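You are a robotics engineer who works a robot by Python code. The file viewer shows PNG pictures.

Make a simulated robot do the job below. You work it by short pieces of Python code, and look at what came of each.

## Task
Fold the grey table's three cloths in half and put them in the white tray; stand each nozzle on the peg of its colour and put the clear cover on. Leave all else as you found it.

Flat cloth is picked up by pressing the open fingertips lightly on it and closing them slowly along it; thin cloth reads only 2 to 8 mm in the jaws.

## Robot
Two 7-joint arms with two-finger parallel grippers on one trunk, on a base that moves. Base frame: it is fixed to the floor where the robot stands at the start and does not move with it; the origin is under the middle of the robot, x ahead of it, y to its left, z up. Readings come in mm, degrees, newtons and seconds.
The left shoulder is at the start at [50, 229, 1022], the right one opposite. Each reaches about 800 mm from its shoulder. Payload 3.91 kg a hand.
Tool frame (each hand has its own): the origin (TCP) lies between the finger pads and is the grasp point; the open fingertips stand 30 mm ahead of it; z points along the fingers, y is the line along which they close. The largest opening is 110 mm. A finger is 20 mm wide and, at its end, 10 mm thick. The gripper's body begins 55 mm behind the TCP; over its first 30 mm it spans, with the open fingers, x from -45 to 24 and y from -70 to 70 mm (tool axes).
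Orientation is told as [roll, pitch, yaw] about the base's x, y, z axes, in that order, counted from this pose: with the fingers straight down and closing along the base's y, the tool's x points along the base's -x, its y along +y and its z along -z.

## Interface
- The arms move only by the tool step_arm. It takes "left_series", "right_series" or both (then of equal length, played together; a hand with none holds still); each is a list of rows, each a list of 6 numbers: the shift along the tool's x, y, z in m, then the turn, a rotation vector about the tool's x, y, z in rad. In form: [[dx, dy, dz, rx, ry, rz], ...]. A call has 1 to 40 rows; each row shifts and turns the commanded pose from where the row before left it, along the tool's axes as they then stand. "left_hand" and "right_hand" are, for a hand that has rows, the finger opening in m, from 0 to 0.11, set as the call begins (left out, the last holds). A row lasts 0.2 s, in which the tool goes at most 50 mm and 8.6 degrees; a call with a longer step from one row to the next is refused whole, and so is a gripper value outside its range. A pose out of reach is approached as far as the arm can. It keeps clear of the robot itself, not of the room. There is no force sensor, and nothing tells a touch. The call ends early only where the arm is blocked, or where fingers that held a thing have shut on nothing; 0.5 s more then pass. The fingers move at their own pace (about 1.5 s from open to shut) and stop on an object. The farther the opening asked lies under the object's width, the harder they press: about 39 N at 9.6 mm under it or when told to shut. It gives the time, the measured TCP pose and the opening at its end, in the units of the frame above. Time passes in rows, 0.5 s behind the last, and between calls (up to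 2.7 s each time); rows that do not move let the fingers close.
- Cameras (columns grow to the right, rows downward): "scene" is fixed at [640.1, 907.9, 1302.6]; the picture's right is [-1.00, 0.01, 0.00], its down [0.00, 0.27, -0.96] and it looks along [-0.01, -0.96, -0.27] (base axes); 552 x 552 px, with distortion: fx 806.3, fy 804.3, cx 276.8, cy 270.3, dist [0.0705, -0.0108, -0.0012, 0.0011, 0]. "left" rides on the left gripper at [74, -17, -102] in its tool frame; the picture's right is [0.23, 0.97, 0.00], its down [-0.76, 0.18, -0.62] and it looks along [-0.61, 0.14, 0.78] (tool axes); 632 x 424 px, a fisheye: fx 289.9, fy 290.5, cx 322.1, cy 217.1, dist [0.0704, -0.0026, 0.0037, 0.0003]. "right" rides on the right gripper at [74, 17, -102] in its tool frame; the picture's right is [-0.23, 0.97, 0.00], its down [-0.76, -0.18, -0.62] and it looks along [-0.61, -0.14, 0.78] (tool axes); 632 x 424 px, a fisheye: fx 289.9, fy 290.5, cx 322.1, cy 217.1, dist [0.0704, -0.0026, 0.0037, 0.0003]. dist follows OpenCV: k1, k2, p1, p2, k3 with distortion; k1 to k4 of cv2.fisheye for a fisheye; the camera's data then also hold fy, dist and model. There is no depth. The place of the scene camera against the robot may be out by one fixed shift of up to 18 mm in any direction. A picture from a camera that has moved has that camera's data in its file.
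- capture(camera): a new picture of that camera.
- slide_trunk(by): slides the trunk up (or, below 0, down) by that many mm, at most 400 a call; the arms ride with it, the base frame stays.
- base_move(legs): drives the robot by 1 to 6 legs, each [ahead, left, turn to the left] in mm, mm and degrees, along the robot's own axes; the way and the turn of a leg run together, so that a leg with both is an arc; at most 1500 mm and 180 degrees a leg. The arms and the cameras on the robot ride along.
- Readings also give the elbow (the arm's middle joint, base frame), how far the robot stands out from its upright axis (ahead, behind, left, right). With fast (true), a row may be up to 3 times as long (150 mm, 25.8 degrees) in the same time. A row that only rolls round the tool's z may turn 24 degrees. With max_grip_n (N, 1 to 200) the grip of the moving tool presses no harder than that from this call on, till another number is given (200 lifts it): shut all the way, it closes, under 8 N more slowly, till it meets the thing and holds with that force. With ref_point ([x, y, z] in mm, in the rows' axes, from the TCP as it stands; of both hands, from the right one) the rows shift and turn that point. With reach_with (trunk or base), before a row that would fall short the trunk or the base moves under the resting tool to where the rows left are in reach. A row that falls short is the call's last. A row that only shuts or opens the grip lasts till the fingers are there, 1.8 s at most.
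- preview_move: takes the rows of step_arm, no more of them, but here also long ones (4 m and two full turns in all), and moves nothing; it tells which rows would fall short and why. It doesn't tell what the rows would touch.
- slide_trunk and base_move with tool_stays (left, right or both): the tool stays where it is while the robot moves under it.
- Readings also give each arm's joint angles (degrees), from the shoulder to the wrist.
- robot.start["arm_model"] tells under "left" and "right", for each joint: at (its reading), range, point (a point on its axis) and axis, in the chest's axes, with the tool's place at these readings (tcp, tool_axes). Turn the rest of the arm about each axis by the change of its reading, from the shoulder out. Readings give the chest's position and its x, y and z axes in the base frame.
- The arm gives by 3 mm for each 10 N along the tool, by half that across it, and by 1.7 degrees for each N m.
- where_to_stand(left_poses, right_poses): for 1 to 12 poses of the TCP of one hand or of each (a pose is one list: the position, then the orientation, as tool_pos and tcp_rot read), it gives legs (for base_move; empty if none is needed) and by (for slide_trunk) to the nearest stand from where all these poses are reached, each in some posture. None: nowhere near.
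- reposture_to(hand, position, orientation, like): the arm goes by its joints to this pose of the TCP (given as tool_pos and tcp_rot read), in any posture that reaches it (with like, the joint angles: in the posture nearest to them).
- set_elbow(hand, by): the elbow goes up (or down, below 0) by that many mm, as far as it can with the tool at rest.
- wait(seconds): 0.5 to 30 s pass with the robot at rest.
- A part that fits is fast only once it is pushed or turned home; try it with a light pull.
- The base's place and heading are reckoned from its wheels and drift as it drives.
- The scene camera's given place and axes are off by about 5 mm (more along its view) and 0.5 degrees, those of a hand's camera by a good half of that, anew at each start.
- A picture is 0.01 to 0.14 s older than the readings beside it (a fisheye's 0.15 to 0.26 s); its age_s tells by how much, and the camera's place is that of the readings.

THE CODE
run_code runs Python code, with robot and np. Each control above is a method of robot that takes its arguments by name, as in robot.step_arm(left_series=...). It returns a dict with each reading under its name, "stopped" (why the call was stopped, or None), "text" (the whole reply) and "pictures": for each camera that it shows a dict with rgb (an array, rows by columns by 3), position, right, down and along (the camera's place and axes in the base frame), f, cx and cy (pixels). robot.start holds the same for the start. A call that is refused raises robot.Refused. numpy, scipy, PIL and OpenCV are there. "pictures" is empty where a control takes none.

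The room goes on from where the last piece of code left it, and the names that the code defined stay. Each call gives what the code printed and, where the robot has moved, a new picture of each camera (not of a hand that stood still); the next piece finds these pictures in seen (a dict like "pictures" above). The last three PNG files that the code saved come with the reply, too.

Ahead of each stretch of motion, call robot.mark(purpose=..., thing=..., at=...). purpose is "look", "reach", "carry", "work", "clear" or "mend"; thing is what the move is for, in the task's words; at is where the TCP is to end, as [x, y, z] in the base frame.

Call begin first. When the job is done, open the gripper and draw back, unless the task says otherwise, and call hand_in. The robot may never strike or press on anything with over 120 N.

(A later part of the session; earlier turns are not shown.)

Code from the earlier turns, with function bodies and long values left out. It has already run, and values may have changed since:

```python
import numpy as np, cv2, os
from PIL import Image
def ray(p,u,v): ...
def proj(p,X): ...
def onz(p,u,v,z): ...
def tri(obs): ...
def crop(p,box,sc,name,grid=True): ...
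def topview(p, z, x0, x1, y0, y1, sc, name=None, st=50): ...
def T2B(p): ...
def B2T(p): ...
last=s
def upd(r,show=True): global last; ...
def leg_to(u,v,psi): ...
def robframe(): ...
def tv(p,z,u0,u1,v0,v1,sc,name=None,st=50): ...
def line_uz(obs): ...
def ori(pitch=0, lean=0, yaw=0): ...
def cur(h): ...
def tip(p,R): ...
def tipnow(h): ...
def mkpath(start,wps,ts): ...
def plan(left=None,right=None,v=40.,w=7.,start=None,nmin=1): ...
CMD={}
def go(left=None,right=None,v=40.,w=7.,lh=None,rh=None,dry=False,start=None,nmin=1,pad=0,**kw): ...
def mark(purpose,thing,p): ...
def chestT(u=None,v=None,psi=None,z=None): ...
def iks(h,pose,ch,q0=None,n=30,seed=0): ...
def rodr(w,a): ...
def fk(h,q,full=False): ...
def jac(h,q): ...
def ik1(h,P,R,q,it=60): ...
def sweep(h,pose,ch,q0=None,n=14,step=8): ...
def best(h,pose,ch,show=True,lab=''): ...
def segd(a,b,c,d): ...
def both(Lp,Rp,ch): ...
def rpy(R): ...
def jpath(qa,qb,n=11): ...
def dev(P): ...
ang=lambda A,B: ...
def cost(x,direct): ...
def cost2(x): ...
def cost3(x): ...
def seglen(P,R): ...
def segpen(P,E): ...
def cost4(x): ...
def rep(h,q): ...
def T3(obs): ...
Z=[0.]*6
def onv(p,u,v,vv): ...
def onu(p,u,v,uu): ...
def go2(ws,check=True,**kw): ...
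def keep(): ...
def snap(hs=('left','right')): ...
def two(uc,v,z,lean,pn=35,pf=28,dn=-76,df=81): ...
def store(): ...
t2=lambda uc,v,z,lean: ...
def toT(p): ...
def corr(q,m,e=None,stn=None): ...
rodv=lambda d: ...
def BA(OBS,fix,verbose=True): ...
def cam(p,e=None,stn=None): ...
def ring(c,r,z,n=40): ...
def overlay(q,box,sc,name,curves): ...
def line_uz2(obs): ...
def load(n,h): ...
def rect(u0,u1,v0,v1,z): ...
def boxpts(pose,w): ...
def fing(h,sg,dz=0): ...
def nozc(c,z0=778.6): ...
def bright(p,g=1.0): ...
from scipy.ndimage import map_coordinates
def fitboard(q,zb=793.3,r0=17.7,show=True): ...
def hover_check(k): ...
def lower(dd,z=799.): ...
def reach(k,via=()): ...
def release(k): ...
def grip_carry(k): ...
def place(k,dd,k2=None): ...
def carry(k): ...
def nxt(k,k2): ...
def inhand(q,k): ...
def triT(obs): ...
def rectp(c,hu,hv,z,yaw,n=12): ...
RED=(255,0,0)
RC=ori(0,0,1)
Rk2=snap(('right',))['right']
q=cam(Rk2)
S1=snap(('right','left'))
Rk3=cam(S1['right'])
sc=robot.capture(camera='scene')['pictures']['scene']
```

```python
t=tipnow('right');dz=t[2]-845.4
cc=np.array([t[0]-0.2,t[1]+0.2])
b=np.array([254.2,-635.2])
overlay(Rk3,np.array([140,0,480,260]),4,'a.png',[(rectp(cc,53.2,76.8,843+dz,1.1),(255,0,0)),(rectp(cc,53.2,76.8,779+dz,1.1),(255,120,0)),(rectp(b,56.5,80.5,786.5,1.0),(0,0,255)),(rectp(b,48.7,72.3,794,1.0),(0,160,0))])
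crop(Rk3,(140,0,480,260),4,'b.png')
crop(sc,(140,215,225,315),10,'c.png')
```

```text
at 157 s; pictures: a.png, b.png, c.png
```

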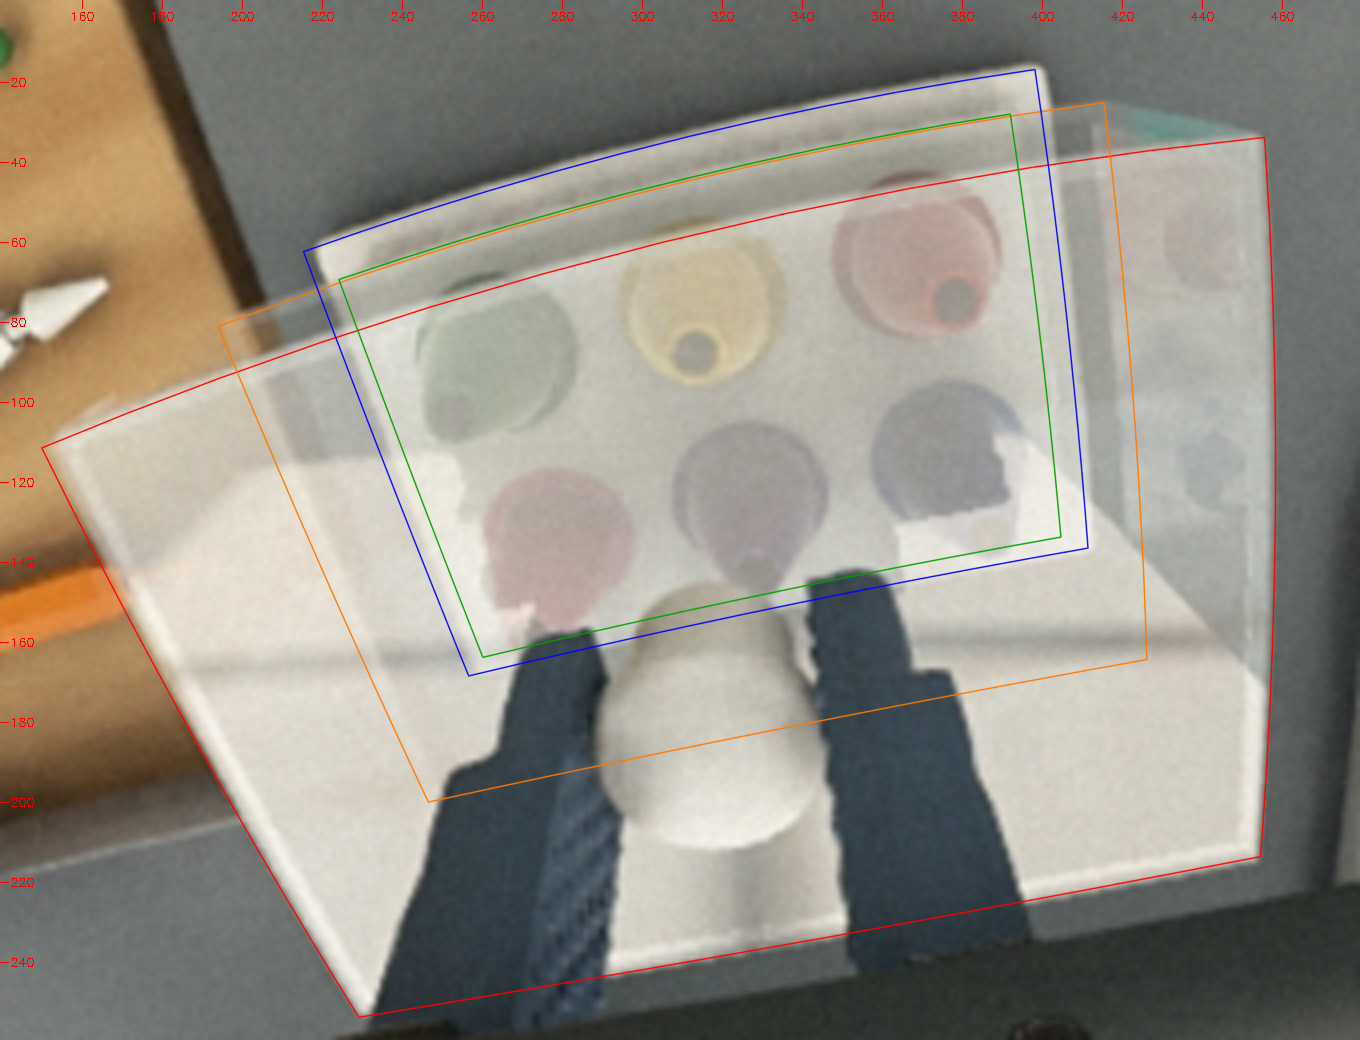

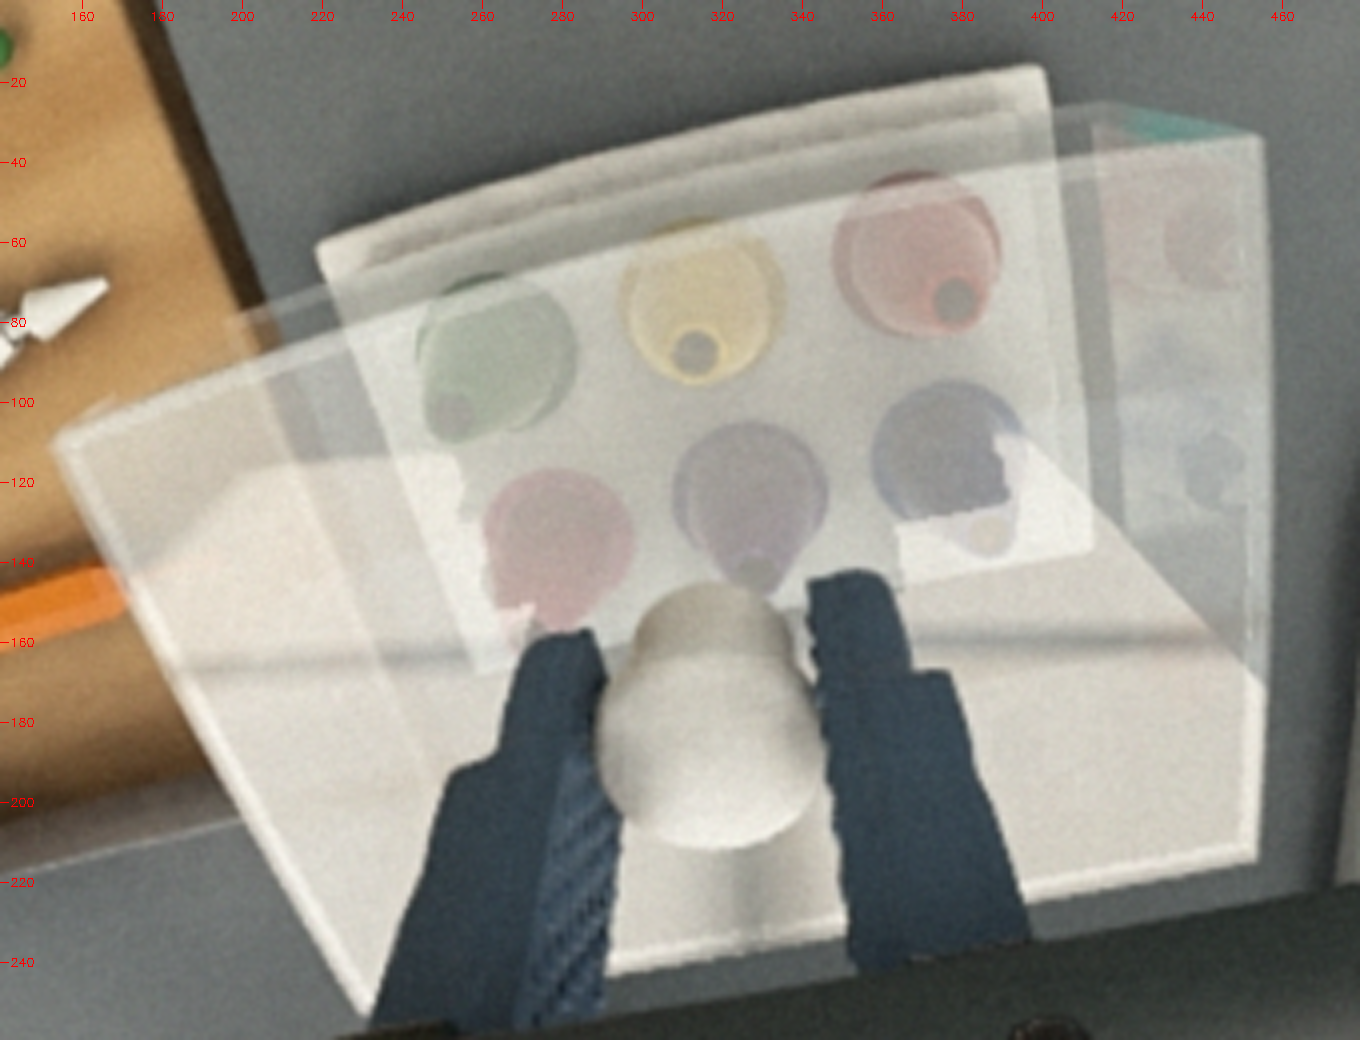

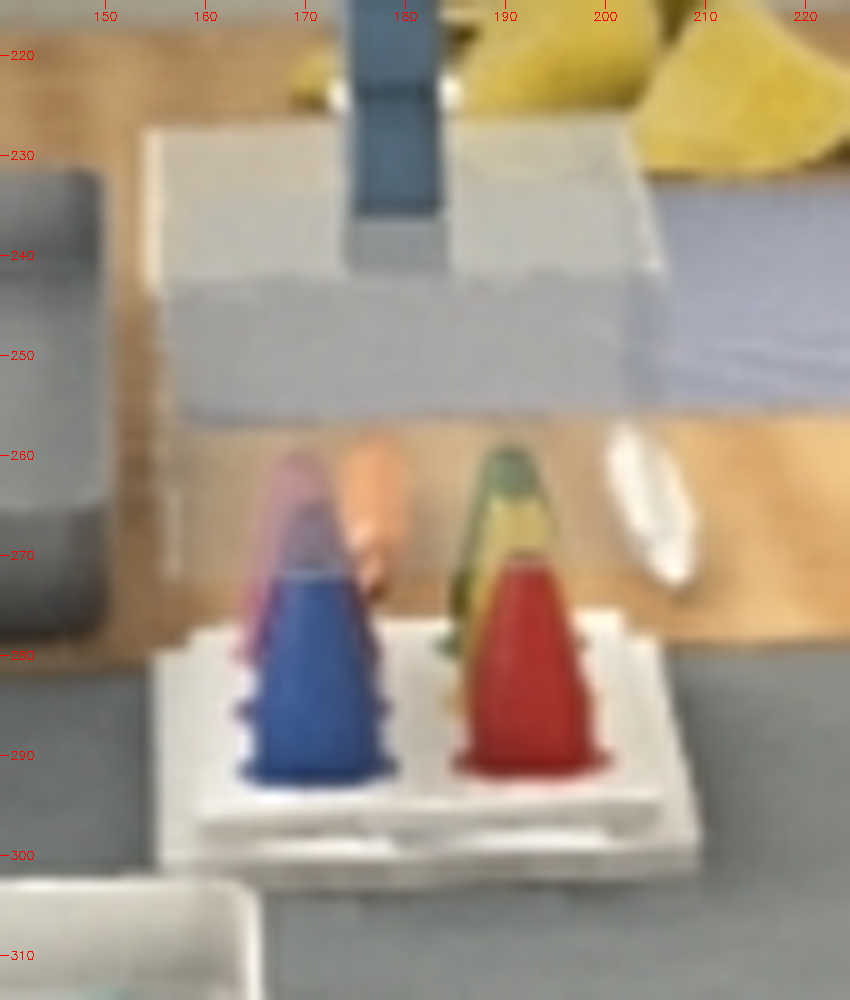

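```python
print(tipnow('right'), last['time_s'])
def edgepts(q,c,hu,hv,z,yaw,side,rng=4.,n=24,frac=.85,sign=None):
    # side: 'near'(-u),'far','left'(+v),'right'(-v). returns points on plane z at strongest gradient
    g=cv2.GaussianBlur(q['rgb'].astype(np.float32),(0,0),.6)
    Rz=rodv([0,0,yaw])[:2,:2];out=[]
    nrm={'near':[-1,0],'far':[1,0],'left':[0,1],'right':[0,-1]}[side];nrm=np.array(nrm,float)
    tg=np.array([-nrm[1],nrm[0]]);h=hu if nrm[0] else hv;L=hv if nrm[0] else hu
    ds=np.arange(-rng,rng+.01,.1)
    for s in np.linspace(-L*frac,L*frac,n):
        prof=0
        for e in (-1,0,1):
            P=(nrm[None]*(h+ds)[:,None]+tg*(s+e))@Rz.T+np.array(c[:2]);uv=proj(q,np.c_[P,np.full(len(P),z)])
            prof=prof+np.stack([map_coordinates(g[...,k],uv.T[::-1],order=3,prefilter=False) for k in range(3)],-1)/3
        gr=np.gradient(prof,axis=0).mean(1)*10
        a=-gr if sign is None else sign*gr
        i=a.argmax();out.append((s,ds[i],a[i]))
    return np.array(out)
np.set_printoptions(precision=1,suppress=True,linewidth=200)
for side in ('near','left','right','far'):
    e=edgepts(Rk3,b,56.5,80.5,786.5,1.0,side,n=14)
    print('plate',side);print(e.T)
for side in ('near','left','right','far'):
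    e=edgepts(Rk3,cc,53.2,76.8,843+dz,1.1,side,n=14,rng=2.5)
    print('cover top',side);print(e.T)
```

```text
[ 254.4 -635.7  914.6] 157.0
plate near
[[-68.4 -57.9 -47.4 -36.8 -26.3 -15.8  -5.3   5.3  15.8  26.3  36.8  47.4  57.9  68.4]
 [  0.9   1.    0.9   1.1   1.    1.    0.8   0.9   1.2   0.8   1.2   1.1   0.9   0.9]
 [ 52.   50.8  52.4  54.8  51.   50.9  48.5  48.5  49.9  49.   52.4  50.4  52.8  51.3]]
plate left
[[-48.  -40.6 -33.2 -25.9 -18.5 -11.1  -3.7   3.7  11.1  18.5  25.9  33.2  40.6  48. ]
 [  2.1   1.9   2.1   2.4   2.3   2.    1.8   1.9   2.2   1.9   1.8   2.    2.1   2.3]
 [ 14.1  19.4  18.   16.6  16.5  15.7  17.7  17.3  19.5  19.4  19.5  12.5  25.   40.8]]
plate right
[[-48.  -40.6 -33.2 -25.9 -18.5 -11.1  -3.7   3.7  11.1  18.5  25.9  33.2  40.6  48. ]
 [ -2.7  -2.7  -2.5  -2.6  -2.6  -2.9  -2.6  -2.5  -2.4  -2.4  -2.8  -2.5  -2.7  -2.3]
 [ 35.1  19.8  10.5  15.7  14.9  14.4   7.6   7.8   8.2   7.8   6.1   6.7   7.1  11.2]]
plate far
[[-68.4 -57.9 -47.4 -36.8 -26.3 -15.8  -5.3   5.3  15.8  26.3  36.8  47.4  57.9  68.4]
 [  1.5  -4.   -4.    0.6  -0.5  -4.    1.    1.   -4.   -4.    1.2   1.    1.3   1.3]
 [ 28.   10.3  20.4  13.7  -0.3   0.6   2.8  16.6  20.6  33.8   6.9   8.6   9.4   9. ]]
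cover top near
[[-65.3 -55.2 -45.2 -35.2 -25.1 -15.1  -5.    5.   15.1  25.1  35.2  45.2  55.2  65.3]
 [  0.5   0.4   0.4   0.5   0.5   0.6   0.5   0.6   0.6   0.6   0.7   0.6   0.7   0.5]
 [ 40.9  49.8  35.2  61.9  42.3  38.2  38.6  42.4  61.8  35.3  58.7  34.   37.9  26.4]]
cover top left
[[-45.2 -38.3 -31.3 -24.3 -17.4 -10.4  -3.5   3.5  10.4  17.4  24.3  31.3  38.3  45.2]
 [ -0.5  -0.5  -0.5  -0.5  -0.4  -0.3  -0.5  -0.4  -0.4  -0.4  -0.3  -0.3  -0.1  -0.2]
 [ 64.1  65.6  70.1  66.9  42.8  37.1  40.7  45.1  46.6  41.2  37.8  43.1  39.4  42.9]]
cover top right
[[-45.2 -38.3 -31.3 -24.3 -17.4 -10.4  -3.5   3.5  10.4  17.4  24.3  31.3  38.3  45.2]
 [ -1.   -0.9  -2.5  -1.1  -0.7  -0.8  -0.7  -0.7  -0.7  -0.7  -0.7  -0.6  -0.7  -0.5]
 [ 22.6  44.8  20.5  41.2  31.   59.9  71.   63.4  44.7  47.3  45.2  49.1  49.6  45. ]]
cover top far
[[-65.3 -55.2 -45.2 -35.2 -25.1 -15.1  -5.    5.   15.1  25.1  35.2  45.2  55.2  65.3]
 [  0.2   2.2  -2.5   2.5   0.3   0.3   0.6   0.5   2.5   1.6   1.    0.5   0.7   0.7]
 [  1.8   2.9  -0.3   5.   47.   38.5  23.8  39.6   2.7   2.    2.4  42.7  44.3  45.3]]
at 157 s; pictures: none, as the robot has not moved
```

```python
r=go(right=[tip([254.3,-633.3,895],RC),tip([254.3,-633.2,867],RC)],v=16,start=dict(CMD))
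S2=snap(('right','left'))
Rk4=cam(S2['right'])
t=tipnow('right');dz=t[2]-845.4
cc=np.array([t[0]-0.2,t[1]+0.3]);b=np.array([254.3,-632.9])
overlay(Rk4,np.array([140,0,480,260]),4,'a.png',[(rectp(cc,53.75,76.25,843+dz,1.1),(255,0,0)),(rectp(cc,53.75,76.25,779+dz,1.1),(255,120,0)),(rectp(b,57.6,80.2,786.5,1.0),(0,0,255))])
crop(Rk4,(140,0,480,260),4,'b.png')
sc=robot.capture(camera='scene')['pictures']['scene']
crop(sc,(140,225,225,315),10,'c.png')
for side in ('near','left','right','far'):
    e=edgepts(Rk4,b,57.6,80.2,786.5,1.0,side,n=14,rng=2.5)
    print('plate',side);print(e.T[1:])
for side in ('near','left','right','far'):
    e=edgepts(Rk4,cc,53.75,76.25,843+dz,1.1,side,n=14,rng=2.)
    print('cover top',side);print(e.T[1:])
```

```text
t 158.3 stopped None base [230.7, -674.1, 28.1] chest [228.7, -673.2, 1022.1]
  left T [ 108.4 -246.9  933.3] rot [-0.2, -17.8, -12.2] w 55.7 q [112.1, 22.7, -100.4, 98.0, -80.0, 70.8, -145.4] elb [-142.2    0.8 1129. ]
  right T [ 254.1 -633.3  896.6] rot [0.1, -0.2, 8.9] w 26.9 q [95.7, 64.6, -86.1, 87.8, -87.9, 98.9, -137.5] elb [  24.8 -822.4 1038.1]
   err right [-0.2 -0.1 -0.4] [ 0.1 -0.2 -0.1] tip [ 254.2 -633.3  866.6]
plate near
[[ 0.8  0.6  0.7  0.7  0.8  0.7  0.7  0.8  0.7  0.8  0.8  0.8  0.7  0.8]
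 [61.4 54.8 61.6 66.1 55.9 57.2 57.2 58.8 59.2 57.5 54.8 56.3 57.5 55. ]]
plate left
[[-0.4 -0.1 -0.4 -0.1 -0.2 -0.1  0.  -0.1 -0.1 -0.3 -0.3 -0.3 -0.2 -0.1]
 [ 8.8  6.2 15.  10.9 10.3  8.5  9.6 11.9 10.1 14.1 14.5 12.5 10.6 18. ]]
plate right
[[-0.5 -0.7 -0.4 -0.6 -0.8 -0.8 -0.7 -1.1 -0.6 -0.7  0.3 -1.   0.  -0.6]
 [22.2  7.7 10.   9.8  4.3  5.6  5.7  2.9  5.1  4.4  3.4  3.1  3.2  5.1]]
plate far
[[-2.5  1.  -2.5 -0.8 -2.  -2.5  2.5 -0.2 -0.8  1.8 -2.5 -1.6 -2.5 -1.4]
 [19.   1.8  1.   2.1  2.1  0.9  0.5  0.8  0.3  0.9 40.3  2.8 -0.7 10.3]]
cover top near
[[-0.1 -0.3 -0.2  0.   0.   0.1  0.   0.1  0.1  0.2  0.2  0.2  0.4  0.2]
 [41.7 29.1 32.6 37.1 34.9 37.5 35.9 34.9 40.4 34.6 31.7 37.1 48.1 29. ]]
cover top left
[[-0.4 -0.4 -0.4 -0.4 -0.3 -0.4 -0.2 -0.3 -0.2 -0.1 -0.1  0.   0.1  0.1]
 [57.1 58.4 63.2 59.8 32.9 33.2 26.3 34.9 38.7 38.6 33.9 36.  37.5 38.1]]
cover top right
[[-0.5 -0.5 -0.4 -0.4 -0.4 -0.3 -0.3 -0.2  0.1  0.   0.   0.1  0.   0. ]
 [12.7 18.5 26.9 48.2 32.3 37.1 43.7 48.3 67.5 66.4 60.5 57.  51.5 50.1]]
cover top far
[[ 2.  -0.2  2.   0.4 -0.4 -0.5 -0.2 -0.3  2.   0.3 -2.  -0.2  0.   0. ]
 [ 3.3  1.5  0.4  2.2 44.5 33.  19.6 35.2  1.7  1.5  2.9 37.7 38.3 39. ]]
at 158 s; pictures: scene, right, a.png, b.png, c.png
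```

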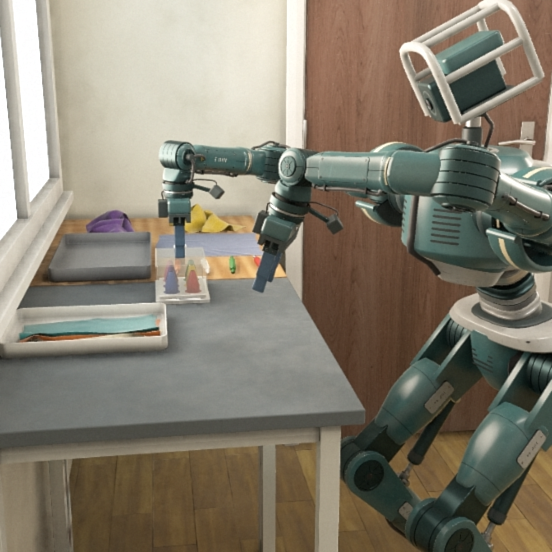

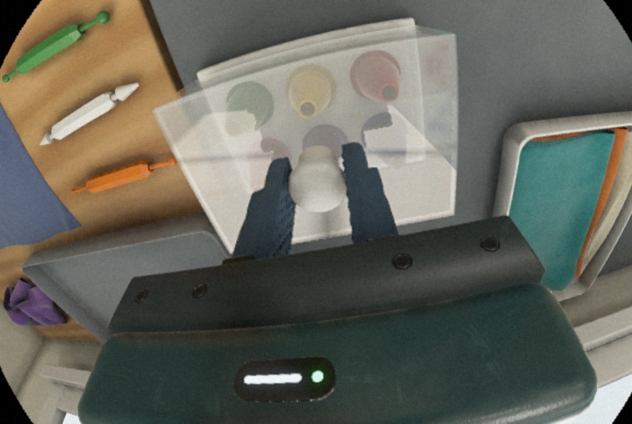

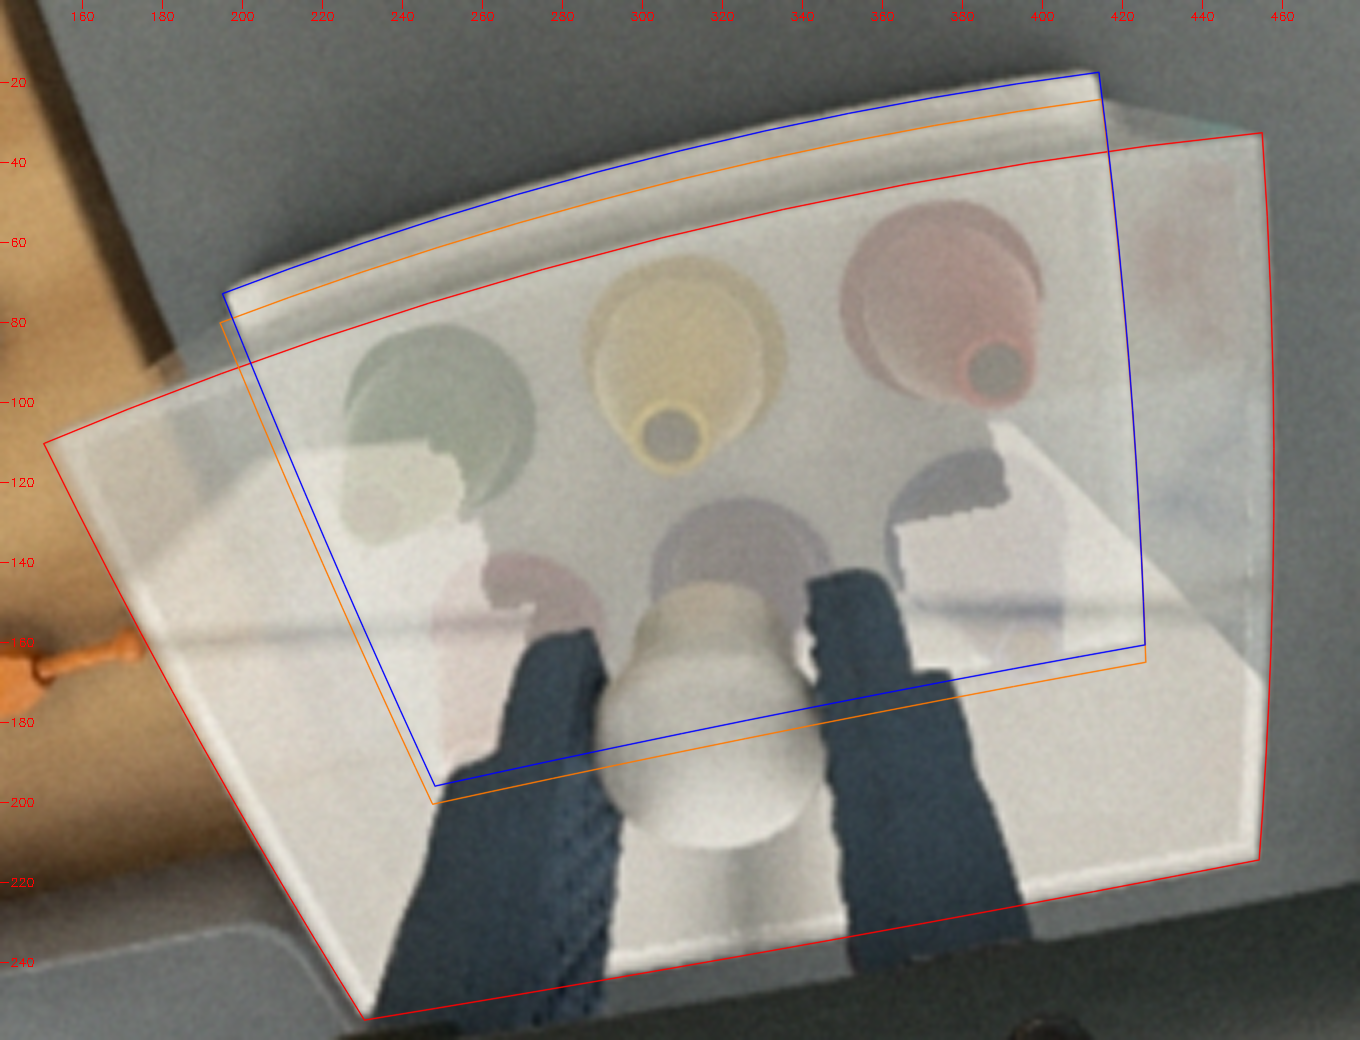

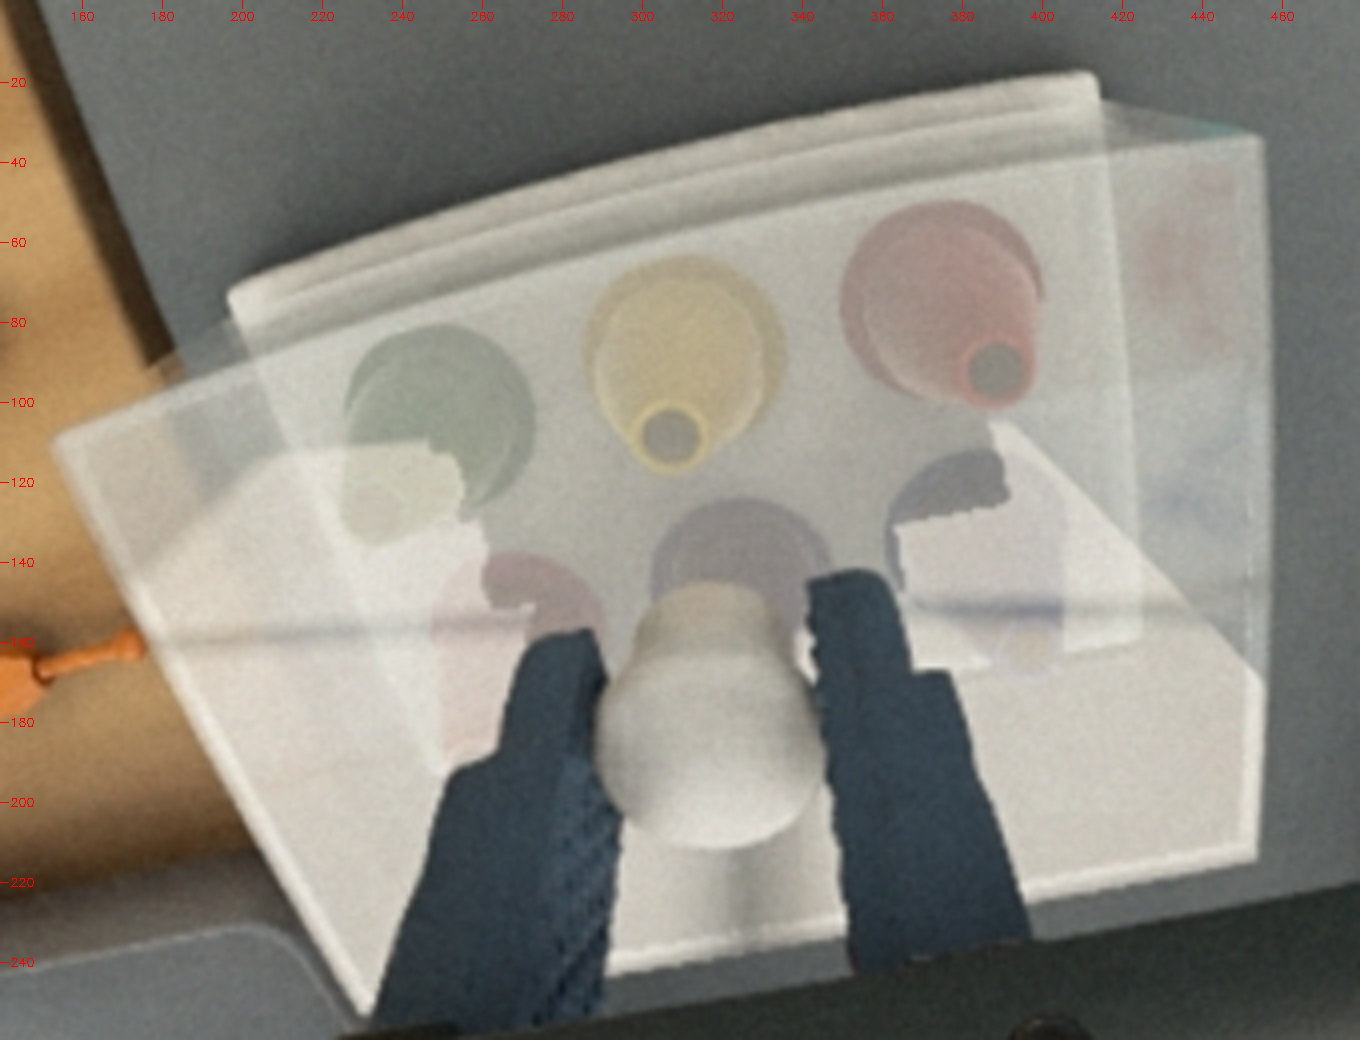

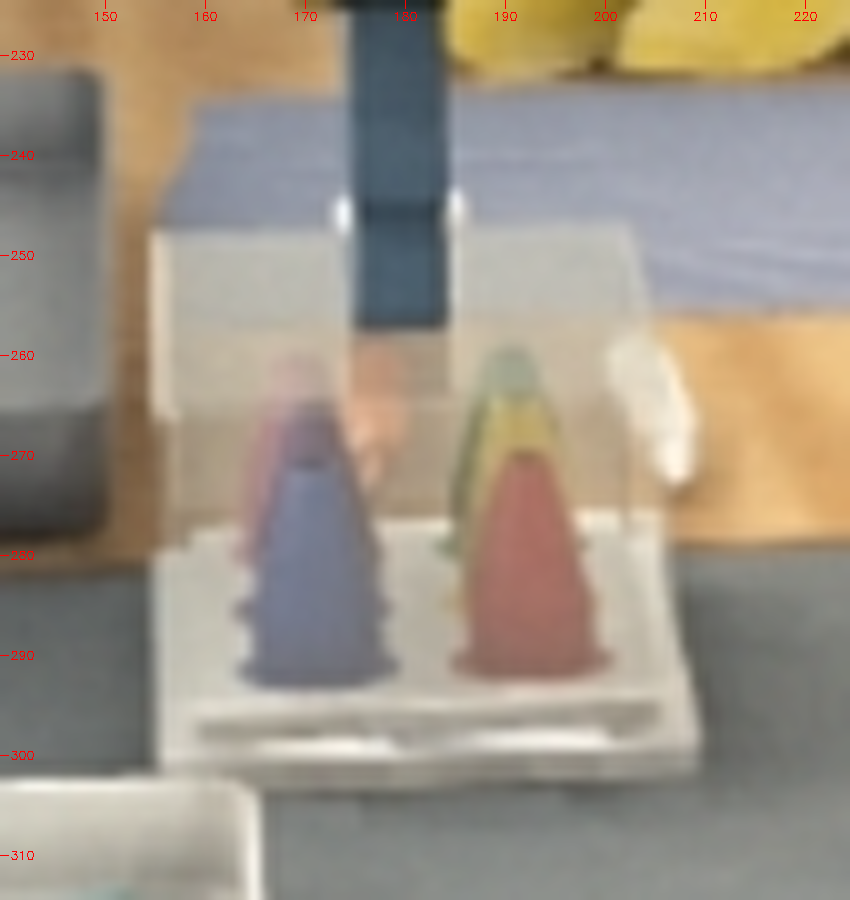

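```python
mark('work','clear cover',[254.2,-633.1,882])
r=go(right=[tip([254.25,-633.05,850.5],RC)],v=6,start=dict(CMD))
S3=snap(('right','left'))
Rk5=cam(S3['right'])
t=tipnow('right');dz=t[2]-845.4
cc=np.array([t[0]-0.3,t[1]+0.3]);b=np.array([253.8,-632.7])
overlay(Rk5,np.array([140,0,480,260]),4,'a.png',[(rectp(cc,53.75,76.1,843+dz,.9),(255,0,0)),(rectp(cc,53.75,76.1,779+dz,.9),(255,120,0)),(rectp(b,57.6,80.0,786.5,1.0),(0,0,255))])
crop(Rk5,(140,0,480,260),4,'b.png')
sc=robot.capture(camera='scene')['pictures']['scene']
crop(sc,(140,225,225,315),10,'c.png')
```

```text
t 159.4 stopped None base [230.7, -674.1, 28.1] chest [227.9, -673.1, 1022.0]
  left T [ 107.8 -247.   933.7] rot [-0.2, -17.9, -12.2] w 55.7 q [112.1, 22.7, -100.4, 98.0, -80.0, 70.8, -145.4] elb [-142.2    0.8 1129. ]
  right T [ 254.3 -633.4  885.4] rot [0.1, -0.2, 8.9] w 26.9 q [94.3, 64.8, -86.4, 88.0, -88.4, 97.4, -137.6] elb [  23.5 -823.3 1035. ]
   err right [ 0.1 -0.3  4.9] [ 0.1 -0.2 -0.1] tip [ 254.4 -633.3  855.4]
at 159 s; pictures: scene, right, a.png, b.png, c.png
```

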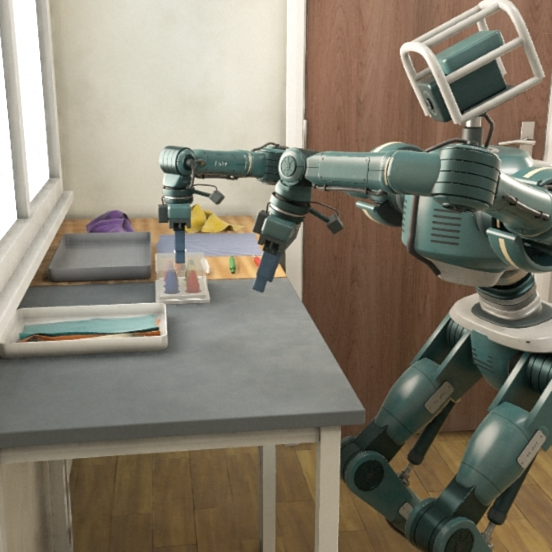

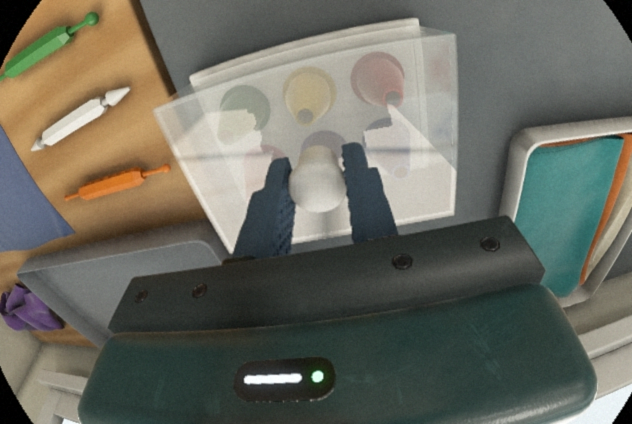

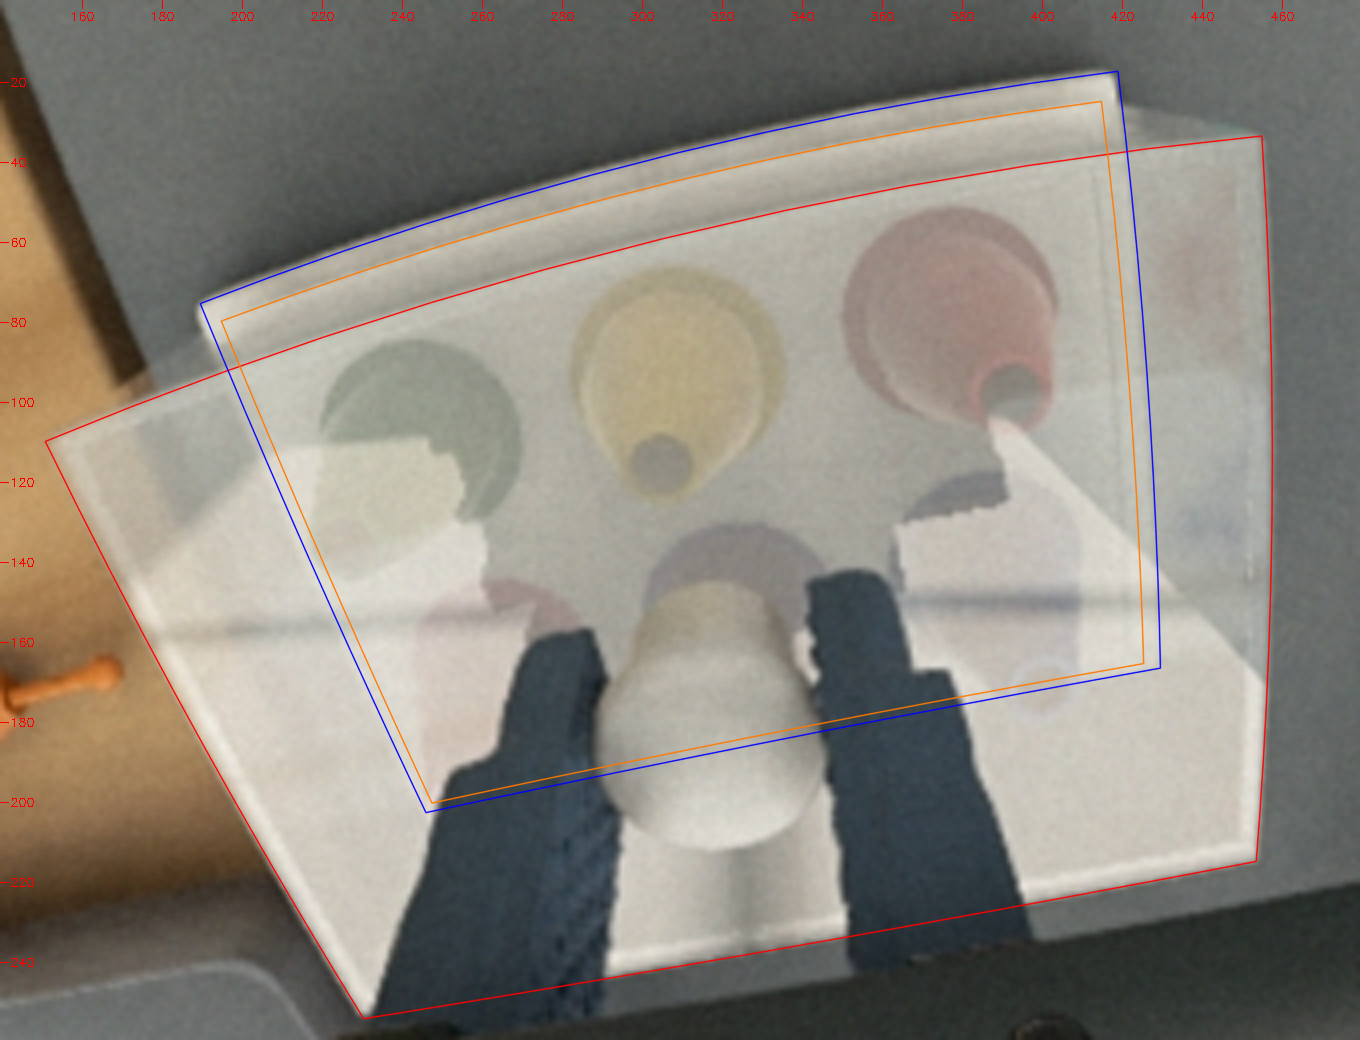

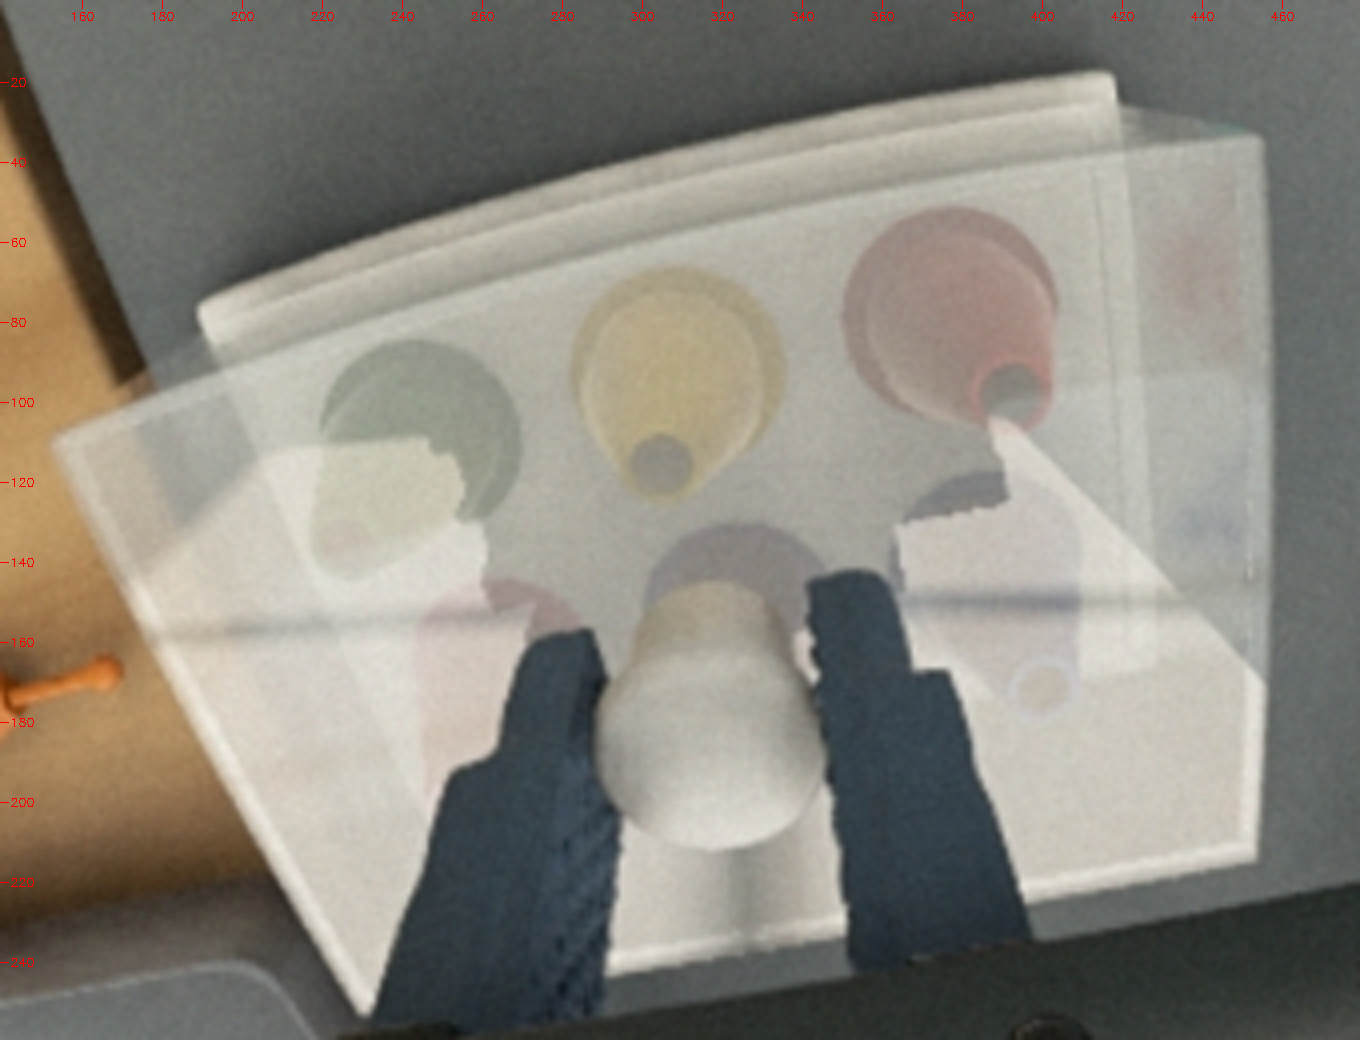

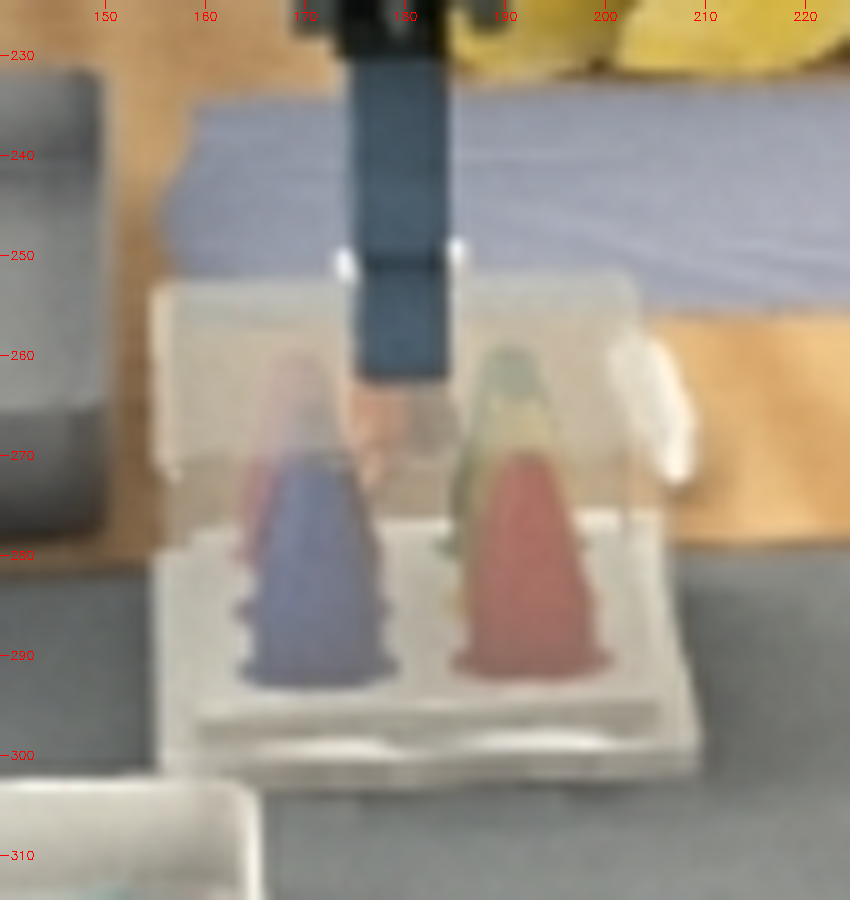

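```python
r=go(right=[tip([254.25,-633.05,839.5],RC)],v=3.5,start=dict(CMD))
S4=snap(('right',))
Rk6=cam(S4['right'])
t=tipnow('right');dz=t[2]-845.4
cc=np.array([t[0]-0.3,t[1]+0.3]);b=np.array([253.8,-632.7])
overlay(Rk6,np.array([140,0,480,260]),4,'a.png',[(rectp(cc,53.75,76.1,843+dz,.9),(255,0,0)),(rectp(cc,53.75,76.1,779+dz,.9),(255,120,0)),(rectp(b,57.6,80.0,786.5,1.0),(0,0,255))])
crop(Rk6,(140,0,480,260),4,'b.png')
sc6=robot.capture(camera='scene')['pictures']['scene']
crop(sc6,(140,225,225,315),10,'c.png')
```

```text
t 160.5 stopped None base [230.7, -674.2, 28.1] chest [226.7, -673.1, 1022.3]
  left T [ 106.6 -246.8  933.9] rot [-0.2, -18.0, -12.2] w 55.7 q [112.0, 22.7, -100.4, 98.0, -80.0, 70.8, -145.3] elb [-142.2    0.8 1129. ]
  right T [ 254.2 -633.3  885.4] rot [0.2, -0.6, 8.9] w 26.9 q [94.0, 64.9, -86.2, 88.1, -88.7, 97.0, -137.6] elb [  23.5 -823.4 1034. ]
   err right [-0.  -0.3 15.9] [ 0.2 -0.6 -0.1] tip [ 254.5 -633.2  855.4]
at 161 s; pictures: scene, a.png, b.png, c.png
```

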